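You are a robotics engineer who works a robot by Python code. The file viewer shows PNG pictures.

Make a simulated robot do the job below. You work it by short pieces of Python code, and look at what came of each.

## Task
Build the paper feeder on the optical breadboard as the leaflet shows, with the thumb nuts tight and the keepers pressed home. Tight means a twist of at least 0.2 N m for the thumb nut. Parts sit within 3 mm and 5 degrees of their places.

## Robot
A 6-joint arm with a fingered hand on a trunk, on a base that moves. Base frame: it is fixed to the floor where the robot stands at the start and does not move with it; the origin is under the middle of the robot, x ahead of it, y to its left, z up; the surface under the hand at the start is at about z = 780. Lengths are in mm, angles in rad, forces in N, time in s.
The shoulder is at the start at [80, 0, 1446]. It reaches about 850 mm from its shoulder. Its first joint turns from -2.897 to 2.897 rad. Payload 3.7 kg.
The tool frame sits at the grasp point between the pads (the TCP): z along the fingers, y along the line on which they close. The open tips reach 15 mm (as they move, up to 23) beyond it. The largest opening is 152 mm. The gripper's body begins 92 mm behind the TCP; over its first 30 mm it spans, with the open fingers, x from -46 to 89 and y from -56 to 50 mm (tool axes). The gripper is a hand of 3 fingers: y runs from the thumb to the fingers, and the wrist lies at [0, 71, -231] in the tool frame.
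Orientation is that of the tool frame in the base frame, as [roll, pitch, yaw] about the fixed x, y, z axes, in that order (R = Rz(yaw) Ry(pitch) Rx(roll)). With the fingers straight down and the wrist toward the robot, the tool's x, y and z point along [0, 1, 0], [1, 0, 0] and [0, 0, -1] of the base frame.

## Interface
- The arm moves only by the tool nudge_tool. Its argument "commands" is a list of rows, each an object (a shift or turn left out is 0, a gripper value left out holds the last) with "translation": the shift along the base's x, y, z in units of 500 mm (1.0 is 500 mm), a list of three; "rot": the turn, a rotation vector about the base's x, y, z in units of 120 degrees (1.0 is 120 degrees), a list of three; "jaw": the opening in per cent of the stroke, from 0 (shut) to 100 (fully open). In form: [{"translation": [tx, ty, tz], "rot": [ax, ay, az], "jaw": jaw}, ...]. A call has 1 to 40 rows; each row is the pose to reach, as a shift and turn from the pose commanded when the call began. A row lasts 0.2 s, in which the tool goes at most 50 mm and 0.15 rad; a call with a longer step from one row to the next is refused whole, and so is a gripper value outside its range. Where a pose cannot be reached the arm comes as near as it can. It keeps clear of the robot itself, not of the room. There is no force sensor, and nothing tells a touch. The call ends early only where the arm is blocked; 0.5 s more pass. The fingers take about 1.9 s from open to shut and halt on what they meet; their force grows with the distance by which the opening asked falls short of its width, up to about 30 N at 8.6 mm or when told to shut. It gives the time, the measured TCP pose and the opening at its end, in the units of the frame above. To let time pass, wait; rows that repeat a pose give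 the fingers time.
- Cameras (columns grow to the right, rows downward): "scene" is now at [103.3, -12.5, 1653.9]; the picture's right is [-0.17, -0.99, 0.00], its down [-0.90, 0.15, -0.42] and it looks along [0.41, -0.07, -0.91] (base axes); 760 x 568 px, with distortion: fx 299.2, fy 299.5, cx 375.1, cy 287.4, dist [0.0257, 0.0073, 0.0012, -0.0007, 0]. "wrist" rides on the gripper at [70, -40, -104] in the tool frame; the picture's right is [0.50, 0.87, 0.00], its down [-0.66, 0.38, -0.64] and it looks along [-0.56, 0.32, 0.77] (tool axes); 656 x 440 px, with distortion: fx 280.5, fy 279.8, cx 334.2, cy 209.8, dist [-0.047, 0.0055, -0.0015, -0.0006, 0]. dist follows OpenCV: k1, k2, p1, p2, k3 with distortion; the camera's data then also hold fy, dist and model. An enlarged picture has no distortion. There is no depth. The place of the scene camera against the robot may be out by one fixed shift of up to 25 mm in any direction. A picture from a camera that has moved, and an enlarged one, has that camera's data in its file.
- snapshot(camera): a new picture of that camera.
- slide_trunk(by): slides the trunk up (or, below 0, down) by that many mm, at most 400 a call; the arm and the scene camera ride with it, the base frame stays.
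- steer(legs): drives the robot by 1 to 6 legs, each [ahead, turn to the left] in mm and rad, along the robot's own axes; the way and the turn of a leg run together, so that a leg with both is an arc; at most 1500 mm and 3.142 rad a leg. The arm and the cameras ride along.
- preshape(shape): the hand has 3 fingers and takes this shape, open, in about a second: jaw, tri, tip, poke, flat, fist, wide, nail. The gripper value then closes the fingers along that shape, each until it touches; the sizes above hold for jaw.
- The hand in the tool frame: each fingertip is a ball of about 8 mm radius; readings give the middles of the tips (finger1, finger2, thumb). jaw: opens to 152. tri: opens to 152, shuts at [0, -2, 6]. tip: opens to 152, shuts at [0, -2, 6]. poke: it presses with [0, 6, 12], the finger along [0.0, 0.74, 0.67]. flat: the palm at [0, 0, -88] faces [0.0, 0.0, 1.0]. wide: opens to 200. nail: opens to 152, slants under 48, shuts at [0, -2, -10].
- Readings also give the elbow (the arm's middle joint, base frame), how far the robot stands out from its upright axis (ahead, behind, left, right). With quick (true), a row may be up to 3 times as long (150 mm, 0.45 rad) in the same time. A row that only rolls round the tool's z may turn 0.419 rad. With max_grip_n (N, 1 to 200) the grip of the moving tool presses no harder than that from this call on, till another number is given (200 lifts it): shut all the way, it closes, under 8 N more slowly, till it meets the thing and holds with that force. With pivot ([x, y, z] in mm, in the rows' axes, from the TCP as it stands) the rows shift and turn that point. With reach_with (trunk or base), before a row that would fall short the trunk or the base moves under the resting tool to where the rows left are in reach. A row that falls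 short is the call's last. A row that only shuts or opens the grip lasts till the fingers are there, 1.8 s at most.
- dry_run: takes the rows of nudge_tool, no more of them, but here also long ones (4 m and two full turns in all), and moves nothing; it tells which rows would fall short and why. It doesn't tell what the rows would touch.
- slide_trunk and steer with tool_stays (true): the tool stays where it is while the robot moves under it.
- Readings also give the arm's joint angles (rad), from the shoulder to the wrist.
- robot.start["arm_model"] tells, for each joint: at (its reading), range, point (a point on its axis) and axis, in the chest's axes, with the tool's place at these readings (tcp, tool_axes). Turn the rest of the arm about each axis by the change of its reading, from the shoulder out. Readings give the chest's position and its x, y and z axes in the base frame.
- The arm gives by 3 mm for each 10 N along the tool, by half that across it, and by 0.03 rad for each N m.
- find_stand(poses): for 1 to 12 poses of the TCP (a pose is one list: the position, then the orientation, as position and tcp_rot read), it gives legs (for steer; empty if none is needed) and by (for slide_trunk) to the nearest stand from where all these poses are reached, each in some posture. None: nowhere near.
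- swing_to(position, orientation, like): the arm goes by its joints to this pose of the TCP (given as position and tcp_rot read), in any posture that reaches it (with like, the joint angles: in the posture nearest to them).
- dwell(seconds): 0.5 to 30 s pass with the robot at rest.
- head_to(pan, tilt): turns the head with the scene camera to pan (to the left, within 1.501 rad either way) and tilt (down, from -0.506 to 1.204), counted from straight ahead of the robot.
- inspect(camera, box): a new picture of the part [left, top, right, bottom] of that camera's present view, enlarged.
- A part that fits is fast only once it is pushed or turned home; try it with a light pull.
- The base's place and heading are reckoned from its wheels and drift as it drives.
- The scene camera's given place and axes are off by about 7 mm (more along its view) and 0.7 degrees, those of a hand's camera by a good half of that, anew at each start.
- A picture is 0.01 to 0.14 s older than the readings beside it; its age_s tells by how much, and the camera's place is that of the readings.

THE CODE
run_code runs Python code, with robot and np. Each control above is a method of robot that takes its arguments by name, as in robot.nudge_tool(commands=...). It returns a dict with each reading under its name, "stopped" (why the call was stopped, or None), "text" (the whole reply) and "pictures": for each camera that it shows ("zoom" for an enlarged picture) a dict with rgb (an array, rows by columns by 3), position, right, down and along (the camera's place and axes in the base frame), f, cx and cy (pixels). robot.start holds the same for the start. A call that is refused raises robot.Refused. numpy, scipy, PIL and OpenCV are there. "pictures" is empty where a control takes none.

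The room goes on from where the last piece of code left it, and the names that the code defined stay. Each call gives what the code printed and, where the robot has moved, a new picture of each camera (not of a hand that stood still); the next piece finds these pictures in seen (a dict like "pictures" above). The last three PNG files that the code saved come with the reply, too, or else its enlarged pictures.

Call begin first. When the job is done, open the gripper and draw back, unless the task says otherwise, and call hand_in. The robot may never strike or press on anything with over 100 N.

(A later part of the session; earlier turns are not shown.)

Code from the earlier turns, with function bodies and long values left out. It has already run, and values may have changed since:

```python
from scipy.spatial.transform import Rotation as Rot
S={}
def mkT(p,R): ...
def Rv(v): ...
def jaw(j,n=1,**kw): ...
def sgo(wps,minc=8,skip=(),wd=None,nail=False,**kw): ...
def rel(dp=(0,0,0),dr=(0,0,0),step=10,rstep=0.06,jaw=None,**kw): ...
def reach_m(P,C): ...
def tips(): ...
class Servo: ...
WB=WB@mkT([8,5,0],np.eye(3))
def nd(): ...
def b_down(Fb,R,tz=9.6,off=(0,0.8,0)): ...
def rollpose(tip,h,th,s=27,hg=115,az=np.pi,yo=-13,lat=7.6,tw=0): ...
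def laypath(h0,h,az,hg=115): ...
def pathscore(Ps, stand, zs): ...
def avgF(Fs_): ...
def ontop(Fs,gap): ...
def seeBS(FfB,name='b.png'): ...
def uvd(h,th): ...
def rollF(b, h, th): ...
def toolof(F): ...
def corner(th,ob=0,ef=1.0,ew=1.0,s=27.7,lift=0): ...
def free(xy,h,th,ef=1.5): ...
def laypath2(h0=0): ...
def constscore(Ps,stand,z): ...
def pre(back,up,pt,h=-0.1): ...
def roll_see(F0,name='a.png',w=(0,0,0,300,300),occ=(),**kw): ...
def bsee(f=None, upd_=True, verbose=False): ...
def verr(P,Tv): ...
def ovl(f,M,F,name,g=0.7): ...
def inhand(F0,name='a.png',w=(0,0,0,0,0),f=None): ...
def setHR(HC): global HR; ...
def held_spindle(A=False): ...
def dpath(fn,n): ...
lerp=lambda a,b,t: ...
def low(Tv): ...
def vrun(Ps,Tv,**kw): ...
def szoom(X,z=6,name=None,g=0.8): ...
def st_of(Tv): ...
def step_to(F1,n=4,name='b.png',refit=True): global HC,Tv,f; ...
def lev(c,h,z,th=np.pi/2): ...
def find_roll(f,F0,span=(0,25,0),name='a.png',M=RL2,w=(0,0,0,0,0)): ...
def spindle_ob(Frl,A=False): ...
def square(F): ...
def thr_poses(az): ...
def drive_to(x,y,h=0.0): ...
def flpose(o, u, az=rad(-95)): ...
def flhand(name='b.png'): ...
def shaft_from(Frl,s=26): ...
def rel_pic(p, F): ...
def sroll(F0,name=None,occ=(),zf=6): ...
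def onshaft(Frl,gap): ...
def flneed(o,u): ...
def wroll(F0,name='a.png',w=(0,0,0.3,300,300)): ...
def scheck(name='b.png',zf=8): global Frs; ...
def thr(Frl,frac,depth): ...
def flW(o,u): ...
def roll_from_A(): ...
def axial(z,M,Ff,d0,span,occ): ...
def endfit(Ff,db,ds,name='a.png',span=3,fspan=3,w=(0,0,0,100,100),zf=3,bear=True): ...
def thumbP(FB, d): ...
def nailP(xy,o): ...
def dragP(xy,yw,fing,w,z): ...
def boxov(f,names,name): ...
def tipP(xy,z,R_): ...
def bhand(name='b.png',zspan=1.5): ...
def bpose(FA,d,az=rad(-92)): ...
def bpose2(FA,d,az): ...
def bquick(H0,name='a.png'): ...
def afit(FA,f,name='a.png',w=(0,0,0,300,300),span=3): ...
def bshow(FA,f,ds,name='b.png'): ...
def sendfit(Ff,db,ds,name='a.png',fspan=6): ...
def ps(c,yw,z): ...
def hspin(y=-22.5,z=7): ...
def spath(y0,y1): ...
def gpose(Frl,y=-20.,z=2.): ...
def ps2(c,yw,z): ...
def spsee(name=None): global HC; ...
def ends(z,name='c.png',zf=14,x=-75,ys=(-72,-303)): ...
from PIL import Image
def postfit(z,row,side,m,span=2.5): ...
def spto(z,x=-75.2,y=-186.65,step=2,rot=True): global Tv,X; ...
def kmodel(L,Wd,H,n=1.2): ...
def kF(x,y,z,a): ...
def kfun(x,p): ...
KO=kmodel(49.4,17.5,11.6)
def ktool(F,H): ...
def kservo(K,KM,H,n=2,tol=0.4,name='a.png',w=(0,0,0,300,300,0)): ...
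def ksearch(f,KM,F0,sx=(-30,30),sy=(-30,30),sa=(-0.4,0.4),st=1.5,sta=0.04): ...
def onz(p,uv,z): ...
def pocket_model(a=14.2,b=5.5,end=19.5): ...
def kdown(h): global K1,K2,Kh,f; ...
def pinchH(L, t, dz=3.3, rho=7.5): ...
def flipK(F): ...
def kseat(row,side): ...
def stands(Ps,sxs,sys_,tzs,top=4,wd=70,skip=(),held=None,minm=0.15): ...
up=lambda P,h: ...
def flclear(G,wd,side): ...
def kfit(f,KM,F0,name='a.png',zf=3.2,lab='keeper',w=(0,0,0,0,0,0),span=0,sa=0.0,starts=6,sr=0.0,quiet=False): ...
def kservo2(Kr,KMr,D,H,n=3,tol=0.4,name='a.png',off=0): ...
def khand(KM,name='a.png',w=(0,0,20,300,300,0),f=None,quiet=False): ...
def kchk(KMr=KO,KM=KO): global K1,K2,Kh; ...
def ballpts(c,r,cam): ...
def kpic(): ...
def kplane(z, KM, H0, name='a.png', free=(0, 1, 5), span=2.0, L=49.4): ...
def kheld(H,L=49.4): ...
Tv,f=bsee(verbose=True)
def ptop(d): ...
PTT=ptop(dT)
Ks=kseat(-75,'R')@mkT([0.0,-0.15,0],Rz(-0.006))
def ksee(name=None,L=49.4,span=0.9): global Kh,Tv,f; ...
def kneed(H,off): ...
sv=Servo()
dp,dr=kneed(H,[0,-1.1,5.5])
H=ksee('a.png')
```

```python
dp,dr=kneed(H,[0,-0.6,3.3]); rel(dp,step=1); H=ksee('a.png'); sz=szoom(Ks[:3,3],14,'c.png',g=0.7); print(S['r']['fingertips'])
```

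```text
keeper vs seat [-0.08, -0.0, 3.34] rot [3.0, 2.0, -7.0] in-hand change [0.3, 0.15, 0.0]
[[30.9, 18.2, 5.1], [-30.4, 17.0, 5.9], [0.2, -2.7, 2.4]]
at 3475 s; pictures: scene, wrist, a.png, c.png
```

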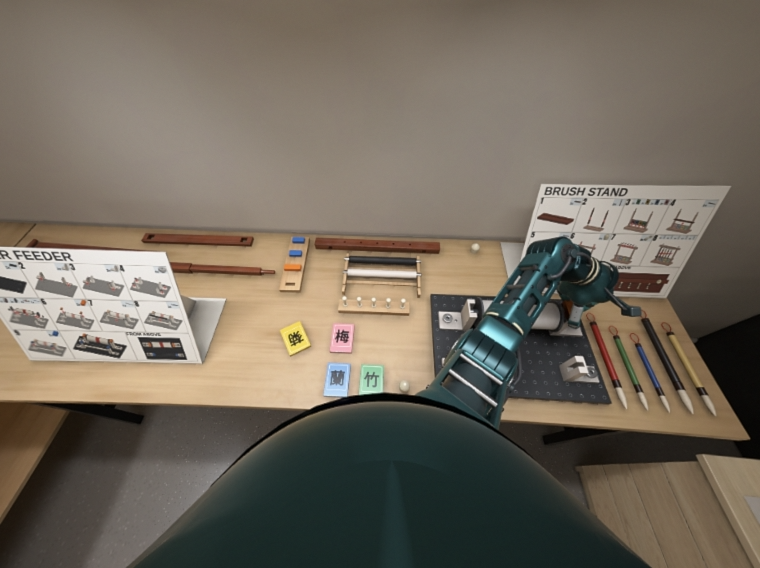

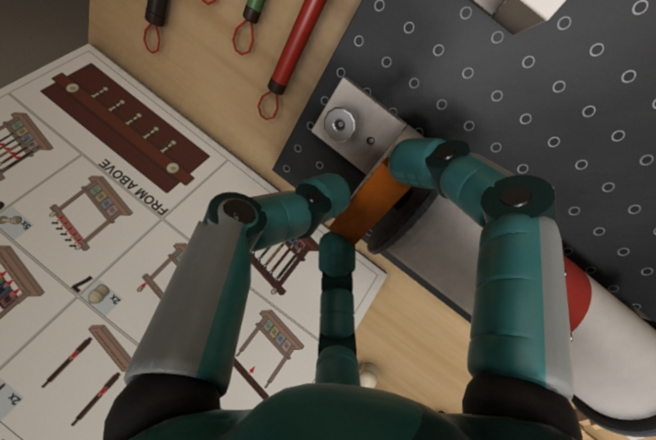

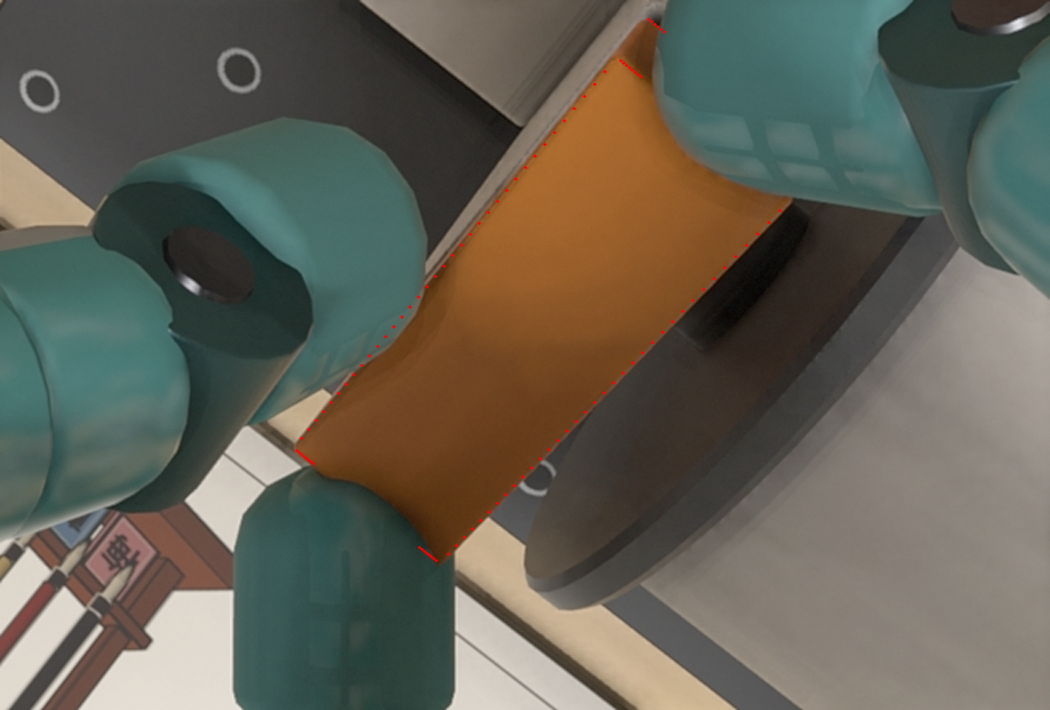

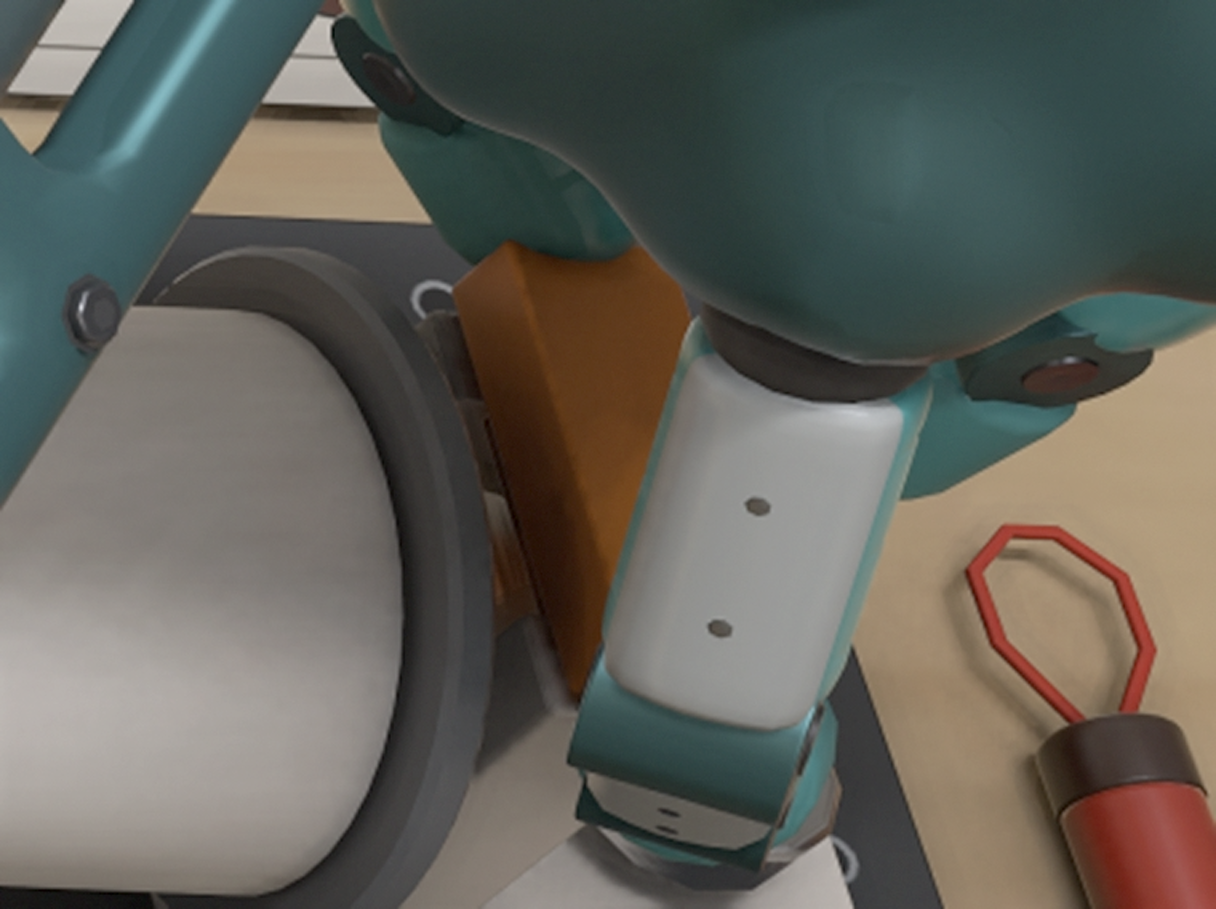

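```python
dp,dr=kneed(H,[0.15,-0.2,0]); rel(dp,step=1); H=ksee('a.png'); sz=szoom(Ks[:3,3],14,'c.png',g=0.7); print(S['r']['fingertips'])
```

```text
keeper vs seat [0.21, -0.16, 0.9] rot [4.0, 4.0, -7.0] in-hand change [0.6, 0.3, 0.0]
[[31.9, 17.3, 6.4], [-30.4, 17.0, 5.9], [0.2, -0.6, 2.7]]
at 3482 s; pictures: scene, wrist, a.png, c.png
```

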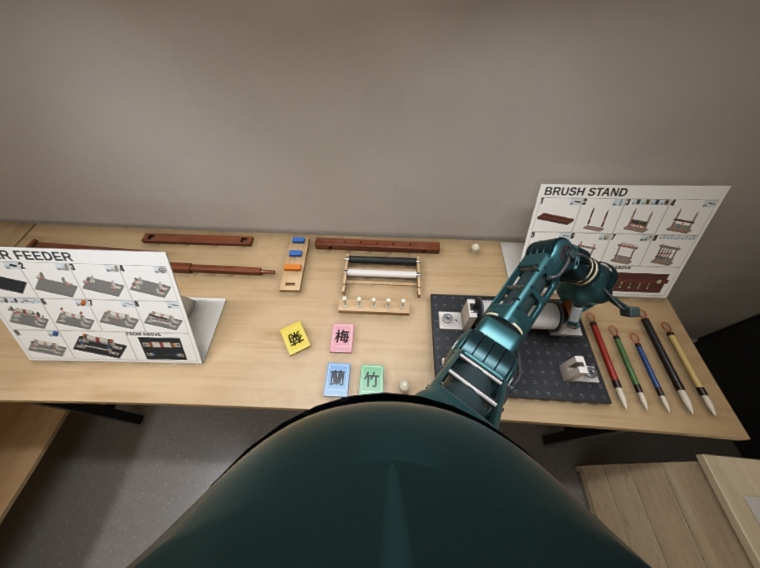

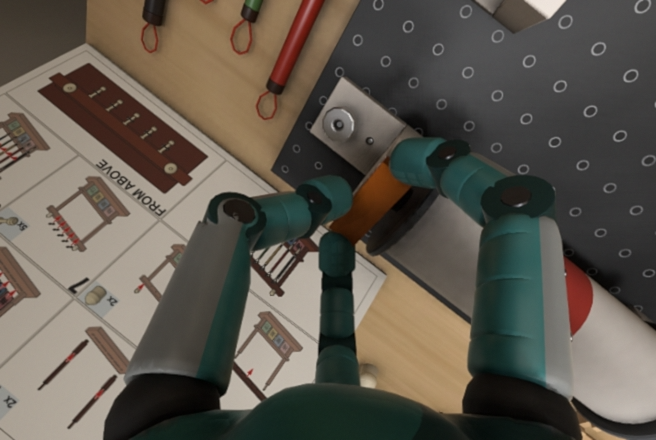

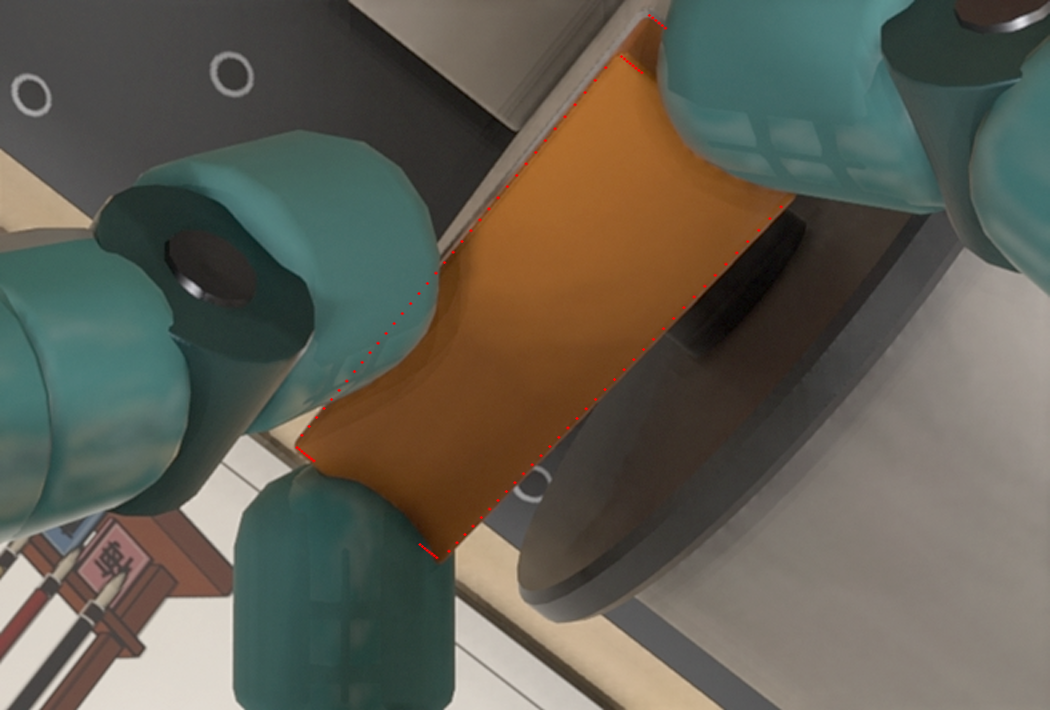

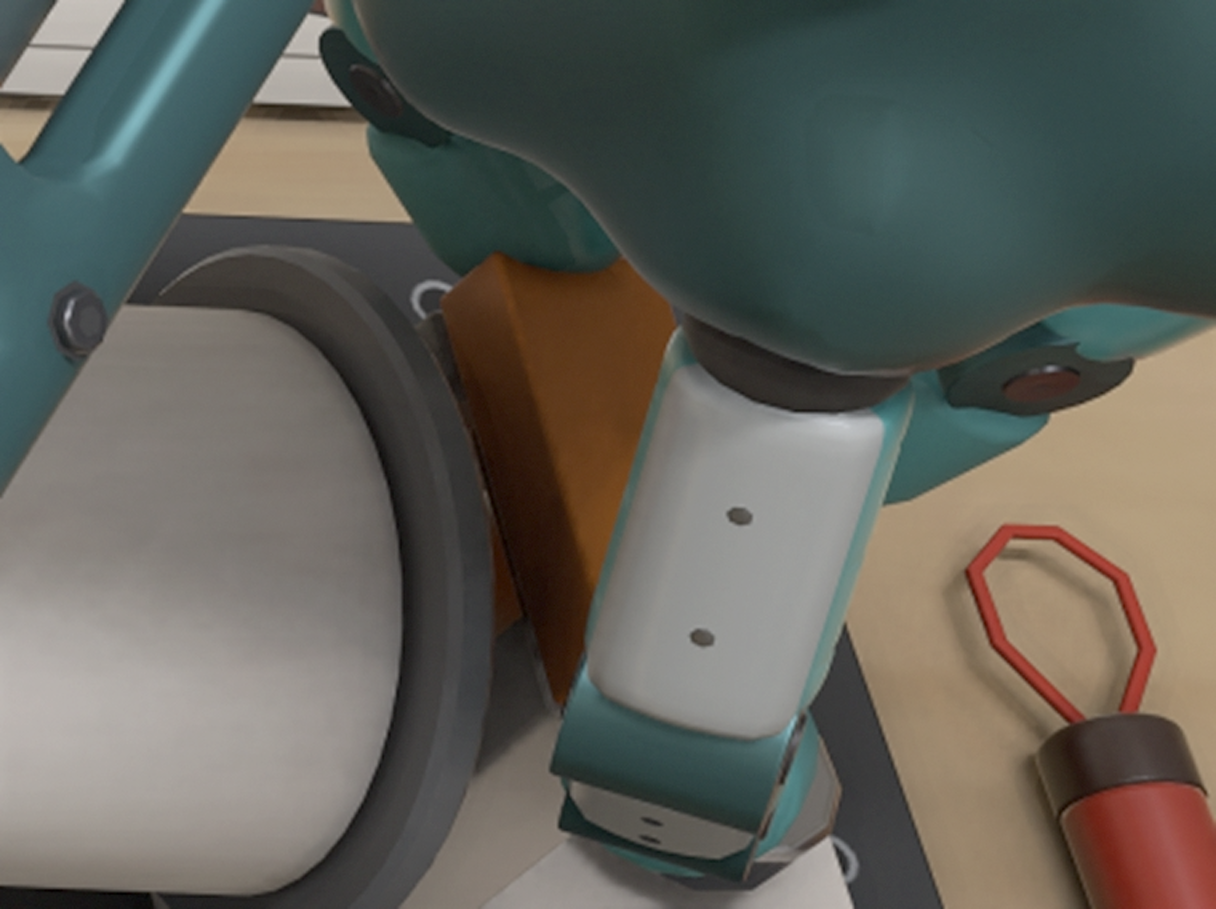

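```python
jaw(46,1,max_grip_n=20); tips(); S['held']=None
Kk=Ks@mkT([0,0,1],np.eye(3))
sgo([(S['p']+[0,0,25],S['R'])],minc=-3,step=8)
Pv=(S['p']+WB[:3,:3]@[-10,-25,5],S['R']); sgo([Pv],minc=5)
def kmeas(KM,PM,name='a.png',zf=4):
    global Tv,f
    Tv,f=bsee(); Dv=f['Tt']@np.linalg.inv(Tv)
    F=kfit(f,KM,Dv@Ks@mkT([0,0,0.5],np.eye(3)),w=(0,0,0,0,0,0),span=1.2,zf=zf,name=name,quiet=True); E=np.linalg.inv(Dv@Ks)@F
    print('keeper vs seat',E[:3,3].round(2).tolist(),'rot',(Rot.from_matrix(E[:3,:3]).as_rotvec()*1000).round().tolist()); return F
F=kmeas(KO,PTT); sz=szoom(Ks[:3,3],14,'c.png',g=0.7)
```

```text
69.2 [[36.5, 21.8, 6.3], [-37.2, 23.5, 6.2], [0.8, -42.5, 6.5]]
clear: flB 9(f10@0), TR 17(f10@0), roll 19(f10@0), shaft 33(f10@0)
clear: flB 27(f10@0), TR 29(f20@0), roll 37(f20@0)
keeper vs seat [1.57, -0.45, 2.87] rot [-15.0, -20.0, 2.0]
at 3488 s; pictures: scene, wrist, a.png, c.png
```

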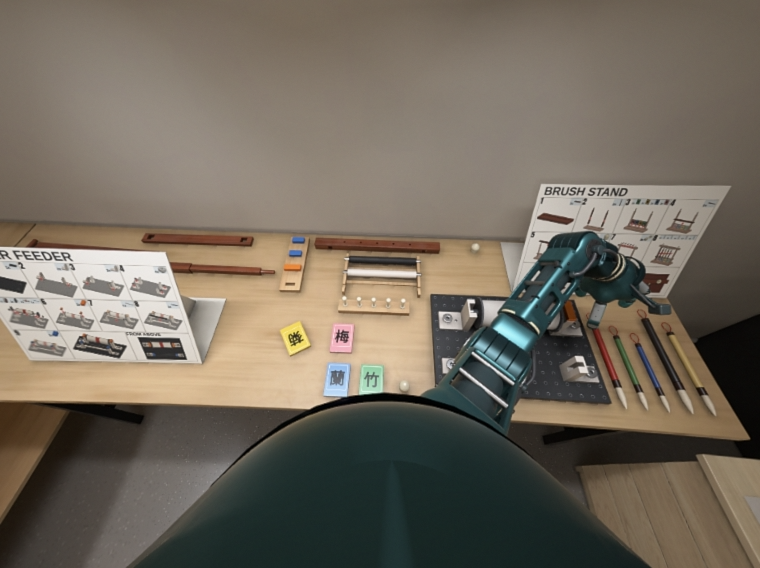

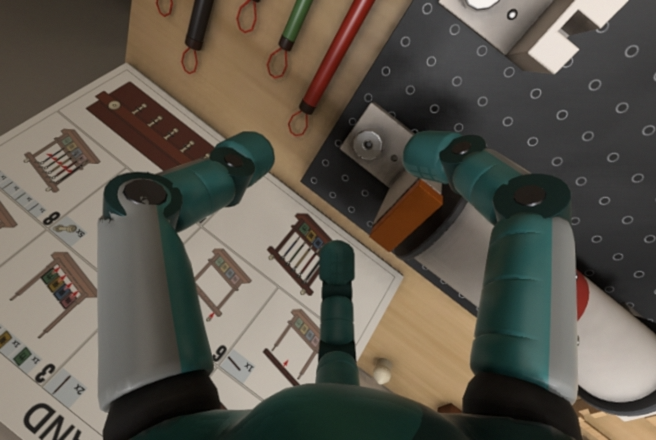

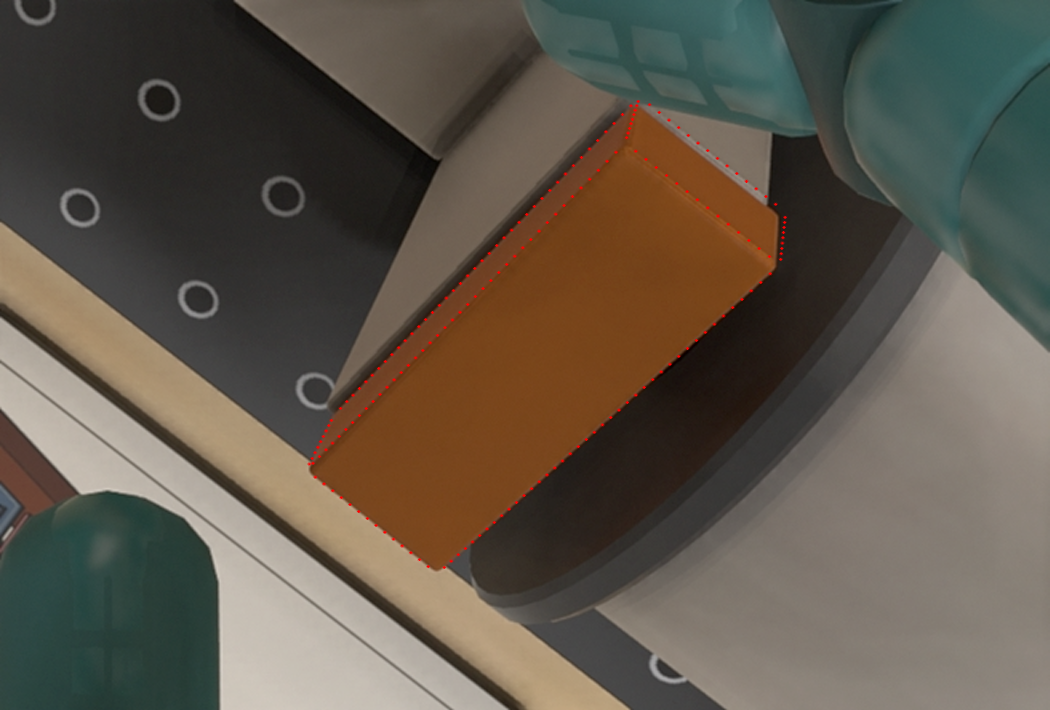

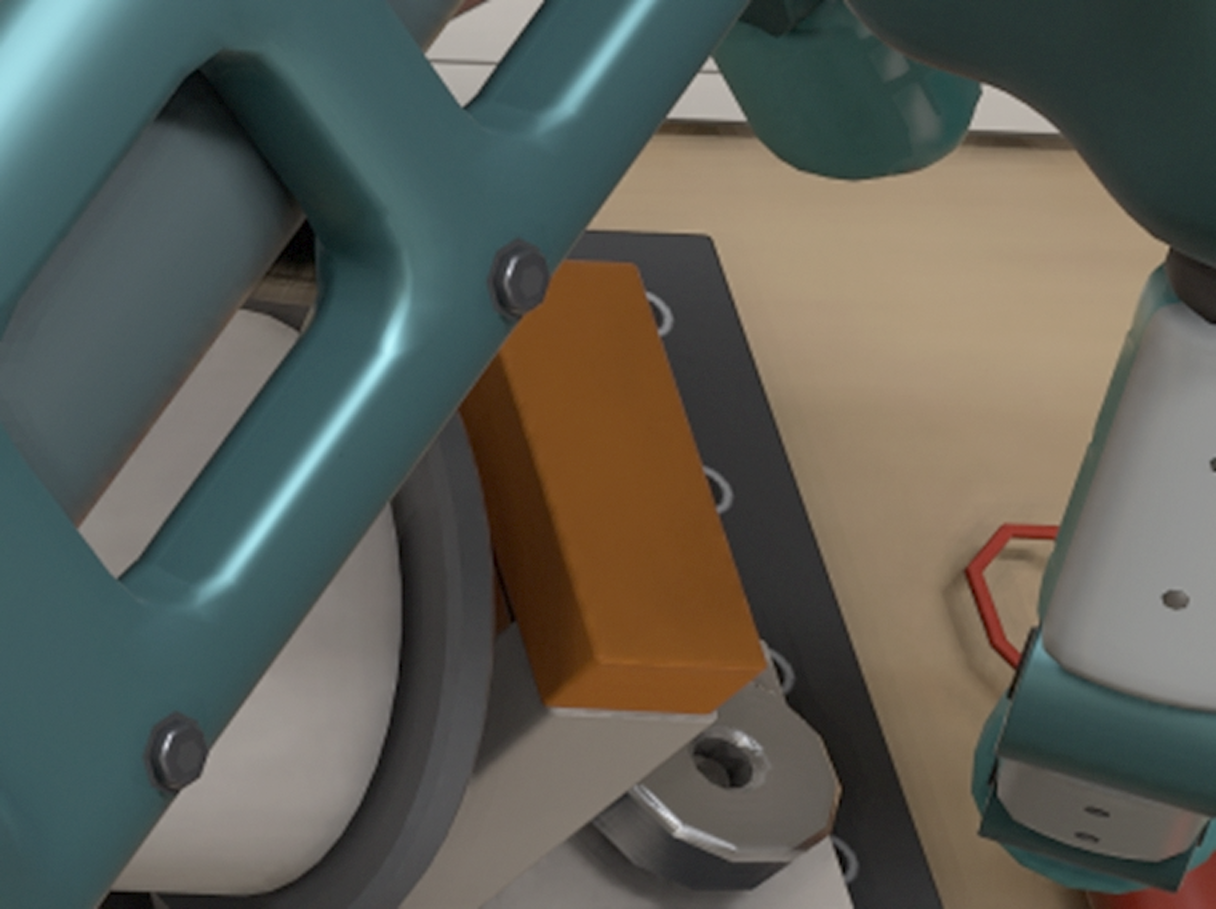

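```python
sgo([(S['p']+[0,0,20],S['R'])],minc=5)
jaw(0,1,max_grip_n=30); tips(); tips()
ft=np.array(S['r']['fingertips'])
def pressH(t,c):
    Rk=Rv(np.array([-t,0,0]))@np.array([[1,0,0],[0,-1,0],[0,0,-1.]]).T
    return mkT(np.array(c)-Rk[:,2]*9.0,Rk)   # keeper's top just touching the two tips
HQ=pressH(0.3,(ft[0]+ft[1])/2); print(HQ.round(2))
G=ktool(Ks,HQ); flclear(G,0,'R'); print(reach_m(G,S['C'])[0])
print('thumb over top',(np.linalg.inv(HQ)@np.r_[ft[2],1])[:3])
```

```text
clear: 
0.0 [[6.1, 2.4, 6.0], [-6.3, 2.7, 6.8], [-0.5, -5.0, 6.1]]
0.0 [[6.1, 2.4, 6.0], [-6.3, 2.7, 6.8], [-0.5, -5.0, 6.1]]
[[ 1.    0.    0.   -0.1 ]
 [ 0.   -0.96 -0.3   5.21]
 [ 0.    0.3  -0.96 15.  ]
 [ 0.    0.    0.    1.  ]]
flange 8.1 f10 roll 16.7
0.7417876380344336
thumb over top [-0.4   7.12 11.52]
at 3493 s; pictures: scene, wrist
```

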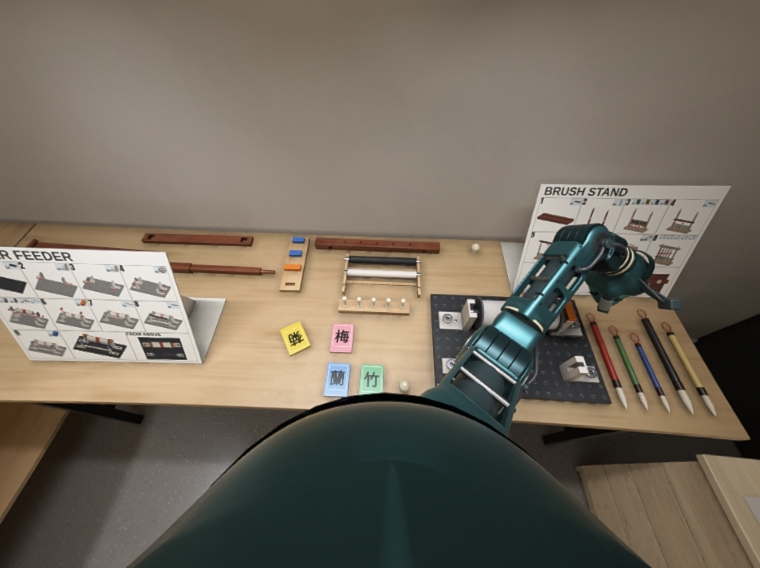

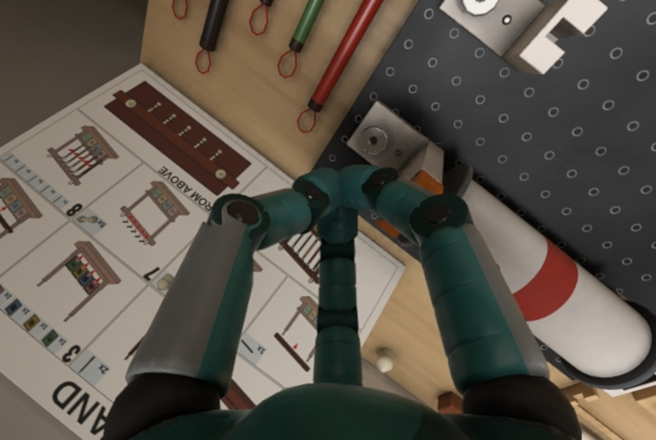

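```python
HQ=pressH(0.2,(ft[0]+ft[1])/2)@mkT([0,1.8,0],np.eye(3))
def hsee():
    global Tv,f
    Tv,f=bsee(); E=np.linalg.inv(Ks)@Tv@HQ; print('tips vs seat',E[:3,3].round(2).tolist(),'rot',(Rot.from_matrix(E[:3,:3]).as_rotvec()*1000).round().tolist(),S['r']['fingertips']); return E
hsee(); dp,dr=kneed(HQ,[0,-0.8,20]); rel(dp,dr,step=10)
hsee(); dp,dr=kneed(HQ,[0,-0.8,6]); rel(dp,dr,step=4)
E=hsee(); sz=szoom(Ks[:3,3],14,'c.png',g=0.7)
```

```text
tips vs seat [7.98, 42.64, 45.76] rot [204.0, 6.0, 12.0] [[6.1, 2.4, 6.0], [-6.3, 2.7, 6.8], [-0.5, -5.0, 6.1]]
tips vs seat [0.85, -2.73, 20.3] rot [-1.0, 3.0, 4.0] [[6.1, 2.4, 6.0], [-6.3, 2.7, 6.8], [-0.5, -5.0, 6.1]]
tips vs seat [-0.13, 1.44, 6.16] rot [-2.0, -2.0, -2.0] [[6.1, 2.4, 6.0], [-6.3, 2.7, 6.8], [-0.5, -5.0, 6.1]]
at 3497 s; pictures: scene, wrist, c.png
```

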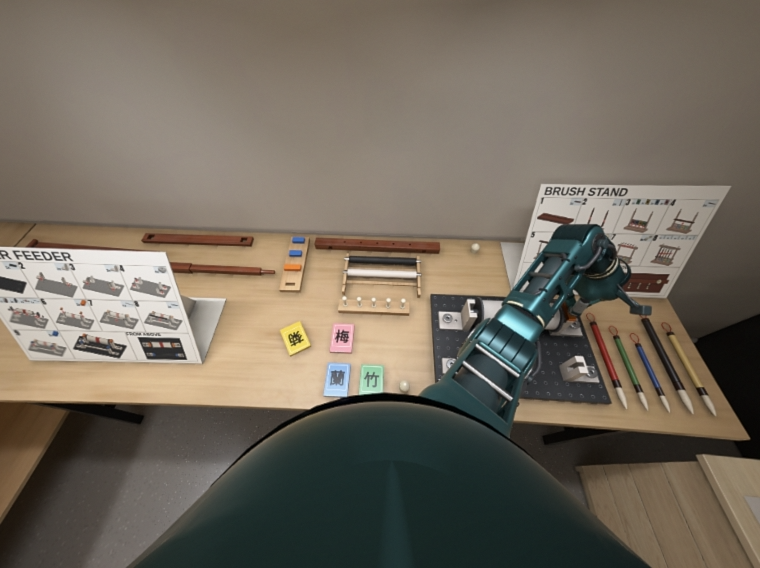

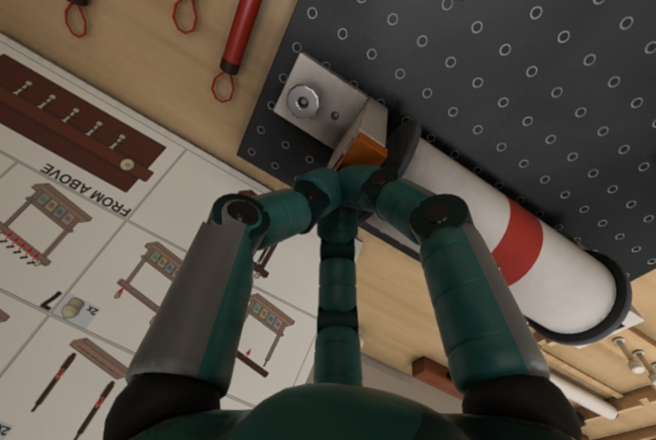

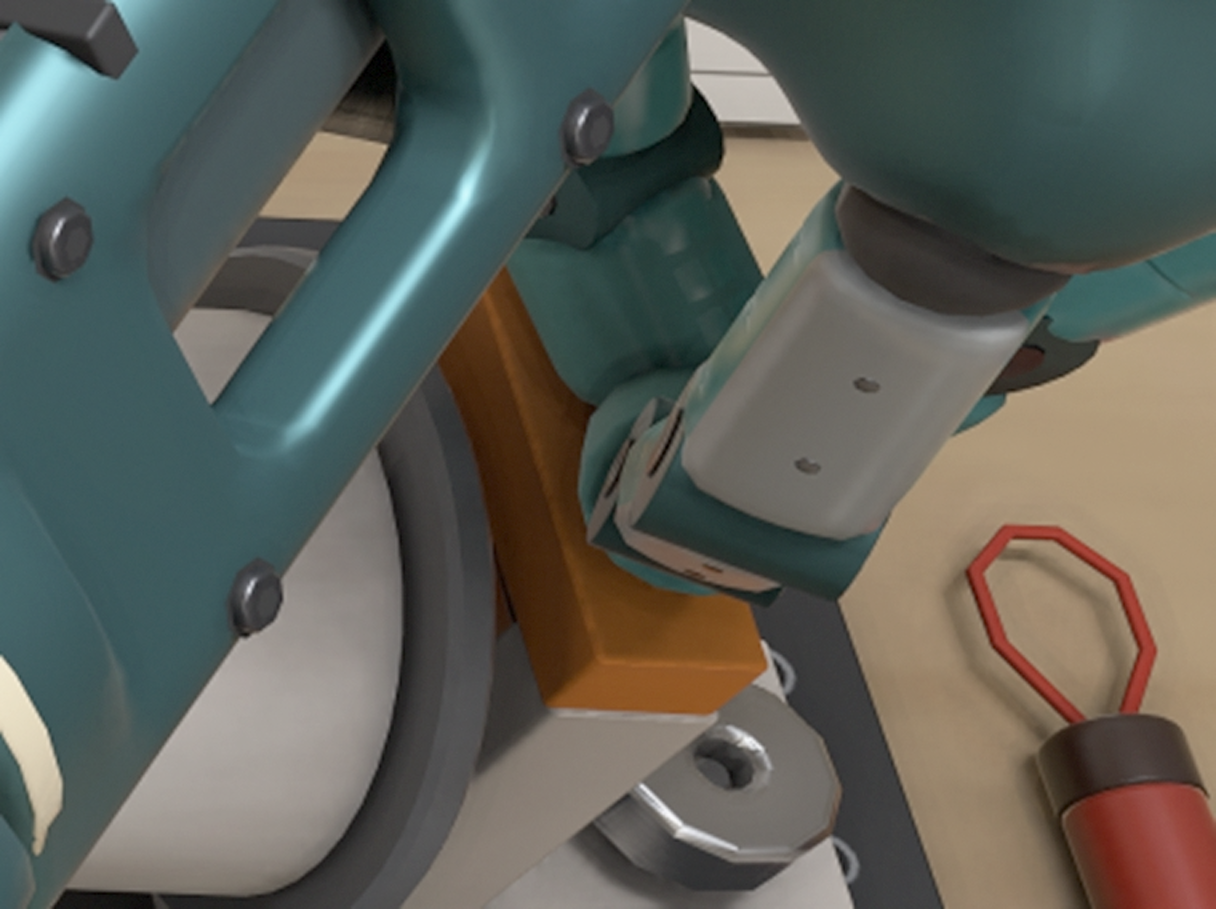

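```python
dp,dr=kneed(HQ,[0,-0.3,4]); rel(dp,step=2); E=hsee()
i0=szoom(Ks[:3,3],14)['rgb']
dp,dr=kneed(HQ,[0,0.6,-4]); p0=S['p'].copy(); rel(dp,step=1); print('asked',dp,'went',S['p']-p0); E=hsee()
i1=szoom(Ks[:3,3],14)['rgb']
def pair(ims,box,name='c.png',s=2):
    l,t,r,b=box; im=np.hstack([i[t:b,l:r] for i in ims]); Image.fromarray((255*(im/255.)**0.7).astype(np.uint8)).resize((im.shape[1]*s,im.shape[0]*s),Image.BICUBIC).save(name)
pair([i0,i1],(260,300,560,520))
```

```text
tips vs seat [0.14, -1.44, 3.65] rot [-2.0, -2.0, -2.0] [[6.1, 2.4, 6.0], [-6.3, 2.7, 6.8], [-0.5, -5.0, 6.1]]
asked [-0.15 -2.01 -7.65] went [-0.6 -0.5 -2.3]
tips vs seat [0.73, -0.12, -0.15] rot [1.0, -1.0, -2.0] [[6.1, 2.4, 6.0], [-6.4, 3.5, 5.0], [-0.5, -5.0, 6.1]]
at 3500 s; pictures: scene, wrist, c.png
```

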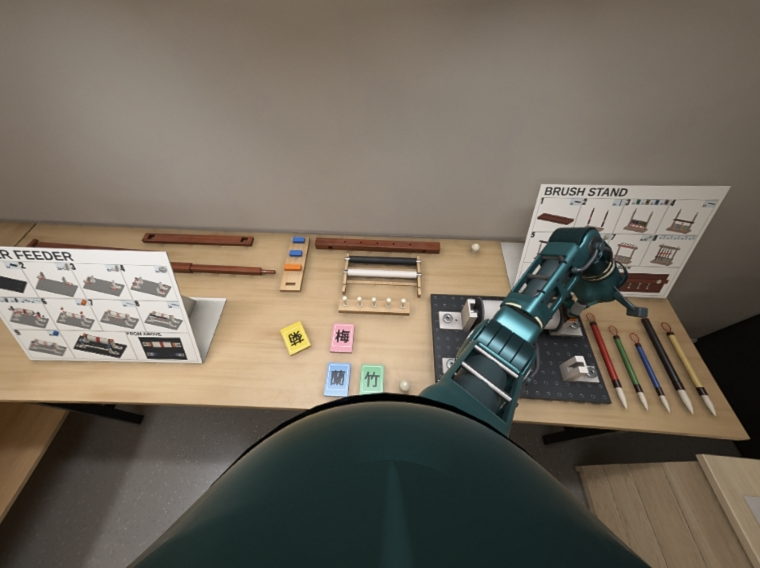

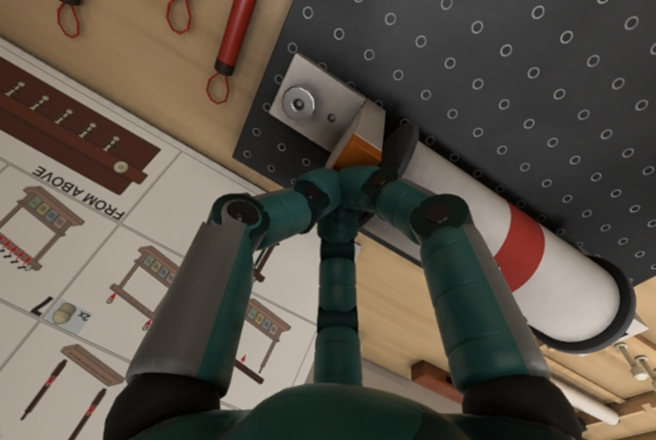

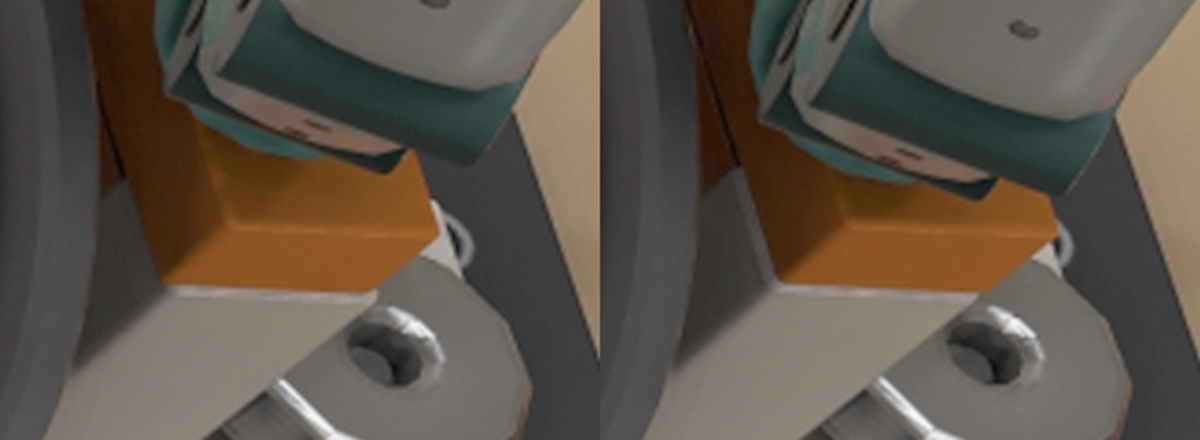

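```python
p0=S['p'].copy(); r=rel((0,0,-5),step=1); print('went',S['p']-p0); print(r['text'][:600]); E=hsee()
i2=szoom(Ks[:3,3],14)['rgb']; pair([i1,i2],(260,300,560,520))
```

```text
went [-0.1 -0.1 -0.3]
time_s: 3501.1
position: [470.3, -726.9, 909.2]
tcp_rot: [-2.94, 0.002, 3.016]
width: 0.0
shape: jaw
fingertips: [[5.8, 3.1, 4.3], [-6.4, 3.5, 5.0], [-0.5, -5.0, 6.1]]
joint angles: [0.728, 0.752, 0.0, 1.007, -0.717, -1.201, -2.171]
elbow: [300.7, -423.3, 1104.4]
joints allow a turn about the tool's z of: [0.698, -0.524]
trunk travel left (down, up): [-690.0, 150.0]
robot x, y, heading: [39.2, -233.4, -0.071]
stands out: [520.0, 268.0, 304.0, 505.0]
chest position: [39.2, -232.1, 1330.2]
chest axes: [[0.9975, -0.0705, 0.0015], [0.0705, 0.9975, -0.002], [-0.0014, 0.0021, 1.0]]
head pan, tilt: [
tips vs seat [0.8, -0.05, -0.46] rot [3.0, 2.0, -2.0] [[5.8, 3.1, 4.3], [-6.4, 3.5, 5.0], [-0.5, -5.0, 6.1]]
at 3502 s; pictures: scene, wrist, c.png
```

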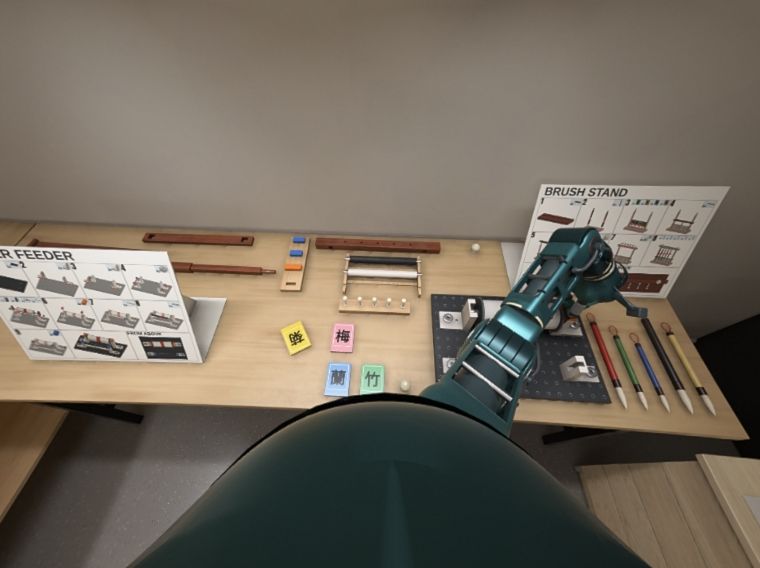

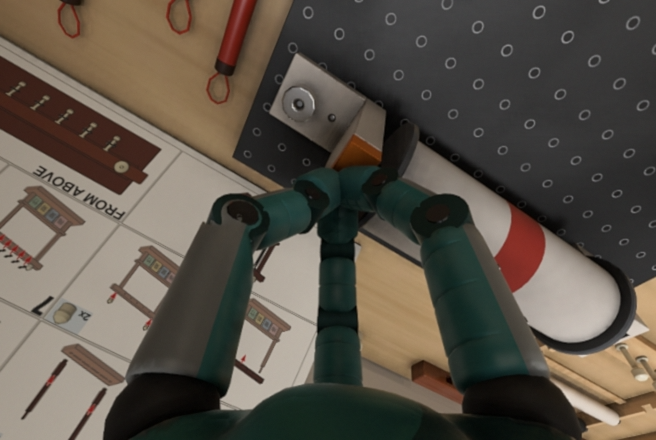

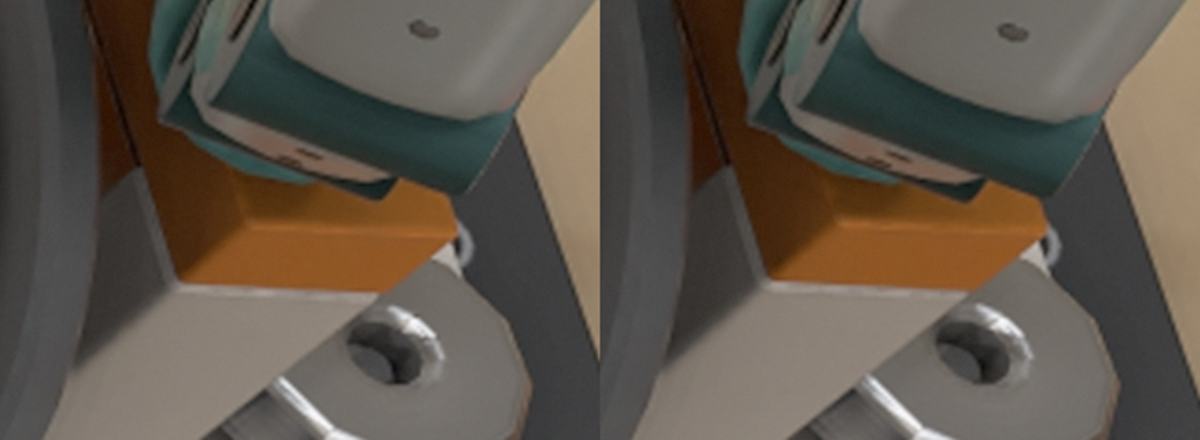

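```python
for i in range(4):
    p0=S['p'].copy(); r=rel((0,0,3),step=1.5); print('went',S['p']-p0); E=hsee()
i3=szoom(Ks[:3,3],14)['rgb']; pair([i2,i3],(260,300,560,520))
```

```text
went [ 0.  -0.1  0.1]
tips vs seat [0.76, 0.0, -0.38] rot [1.0, -0.0, -2.0] [[6.2, 2.7, 5.8], [-6.4, 3.5, 5.0], [-0.5, -5.0, 6.1]]
went [ 0.1 -0.4  0.2]
tips vs seat [0.62, 0.32, -0.21] rot [-0.0, -1.0, -2.0] [[6.2, 2.7, 5.8], [-6.4, 3.5, 5.0], [-0.5, -5.0, 6.1]]
went [0.1 0.9 0.5]
tips vs seat [0.31, 0.32, -0.22] rot [-1.0, -2.0, -2.0] [[6.2, 2.7, 5.8], [-6.4, 3.5, 5.0], [-0.5, -5.0, 6.1]]
went [ 0.9 -0.3  1.8]
tips vs seat [-0.38, 0.37, 2.06] rot [-1.0, -2.0, -2.0] [[6.2, 2.7, 5.8], [-6.4, 3.5, 5.0], [-0.5, -5.0, 6.1]]
at 3506 s; pictures: scene, wrist, c.png
```

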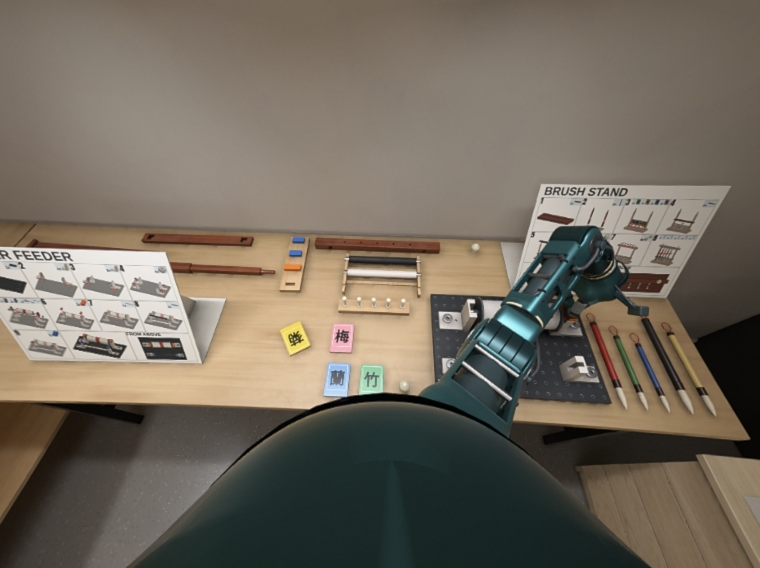

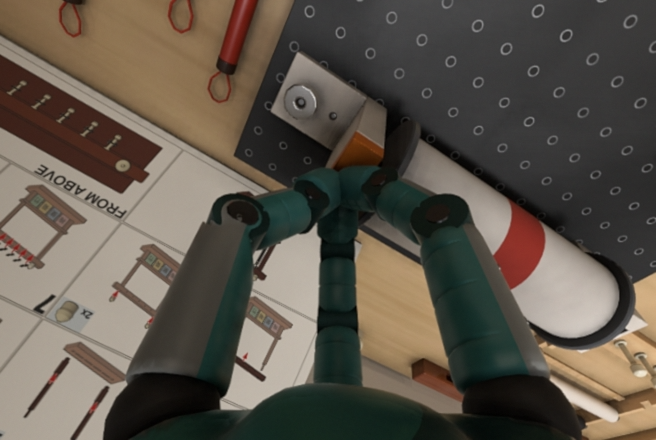

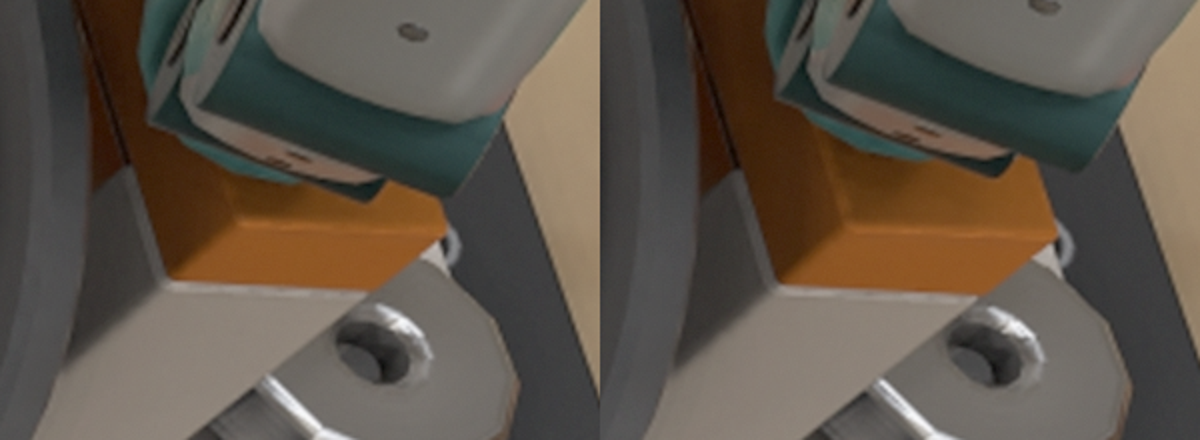

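```python
rel((0,0,18),step=6); jaw(46,1,max_grip_n=20); tips()
HT=pinchH(49.4,0.3,dz=3.5)
def ktest(HT,L=49.4,n=1.5):
    global Tv,f
    Tv,f=bsee(); dp,dr=kneed(HT,[0,0,16]); rel(dp,dr,step=8)
    sv=Servo()
    for h in (8,0,0):
        Tv,f=bsee(); dp,dr=kneed(HT,[0,0,0]); sv.see(dp,dr); sv.move(off=(0,0,h),step=3)
    Tv,f=bsee(); print('err',Ks[:3,:3].T@kneed(HT,[0,0,0])[0])
    jaw(0,1,max_grip_n=n); tips(); tips()
    ia=szoom(Ks[:3,3],14)['rgb']; za=kpic(); Tv,f=bsee(); z0=(np.linalg.inv(Ks)@Tv@HT)[2,3]
    rel((0,0,4),step=0.8); tips(); Tv,f=bsee(); print('hand rose',(np.linalg.inv(Ks)@Tv@HT)[2,3]-z0)
    ib=szoom(Ks[:3,3],14)['rgb']; zb=kpic()
    pair([ia,ib],(200,100,560,520),s=1); Image.fromarray((255*(np.hstack([za,zb])/255.)**0.7).astype(np.uint8)).save('b.png')
ktest(HT)
```

```text
70.0 [[37.1, 21.5, 5.9], [-37.1, 21.0, 6.1], [0.2, -42.8, 5.2]]
err [ 0.13 -0.14  0.82]
28.9 [[32.3, 18.5, 6.4], [-32.8, 19.2, 5.6], [0.0, -6.2, 4.5]]
28.9 [[32.3, 18.5, 6.4], [-32.8, 19.2, 5.6], [0.0, -6.2, 4.5]]
28.9 [[31.9, 19.2, 6.3], [-32.8, 19.2, 5.6], [0.0, -6.2, 4.5]]
hand rose 3.7561036624928814
at 3528 s; pictures: scene, wrist, c.png, b.png
```

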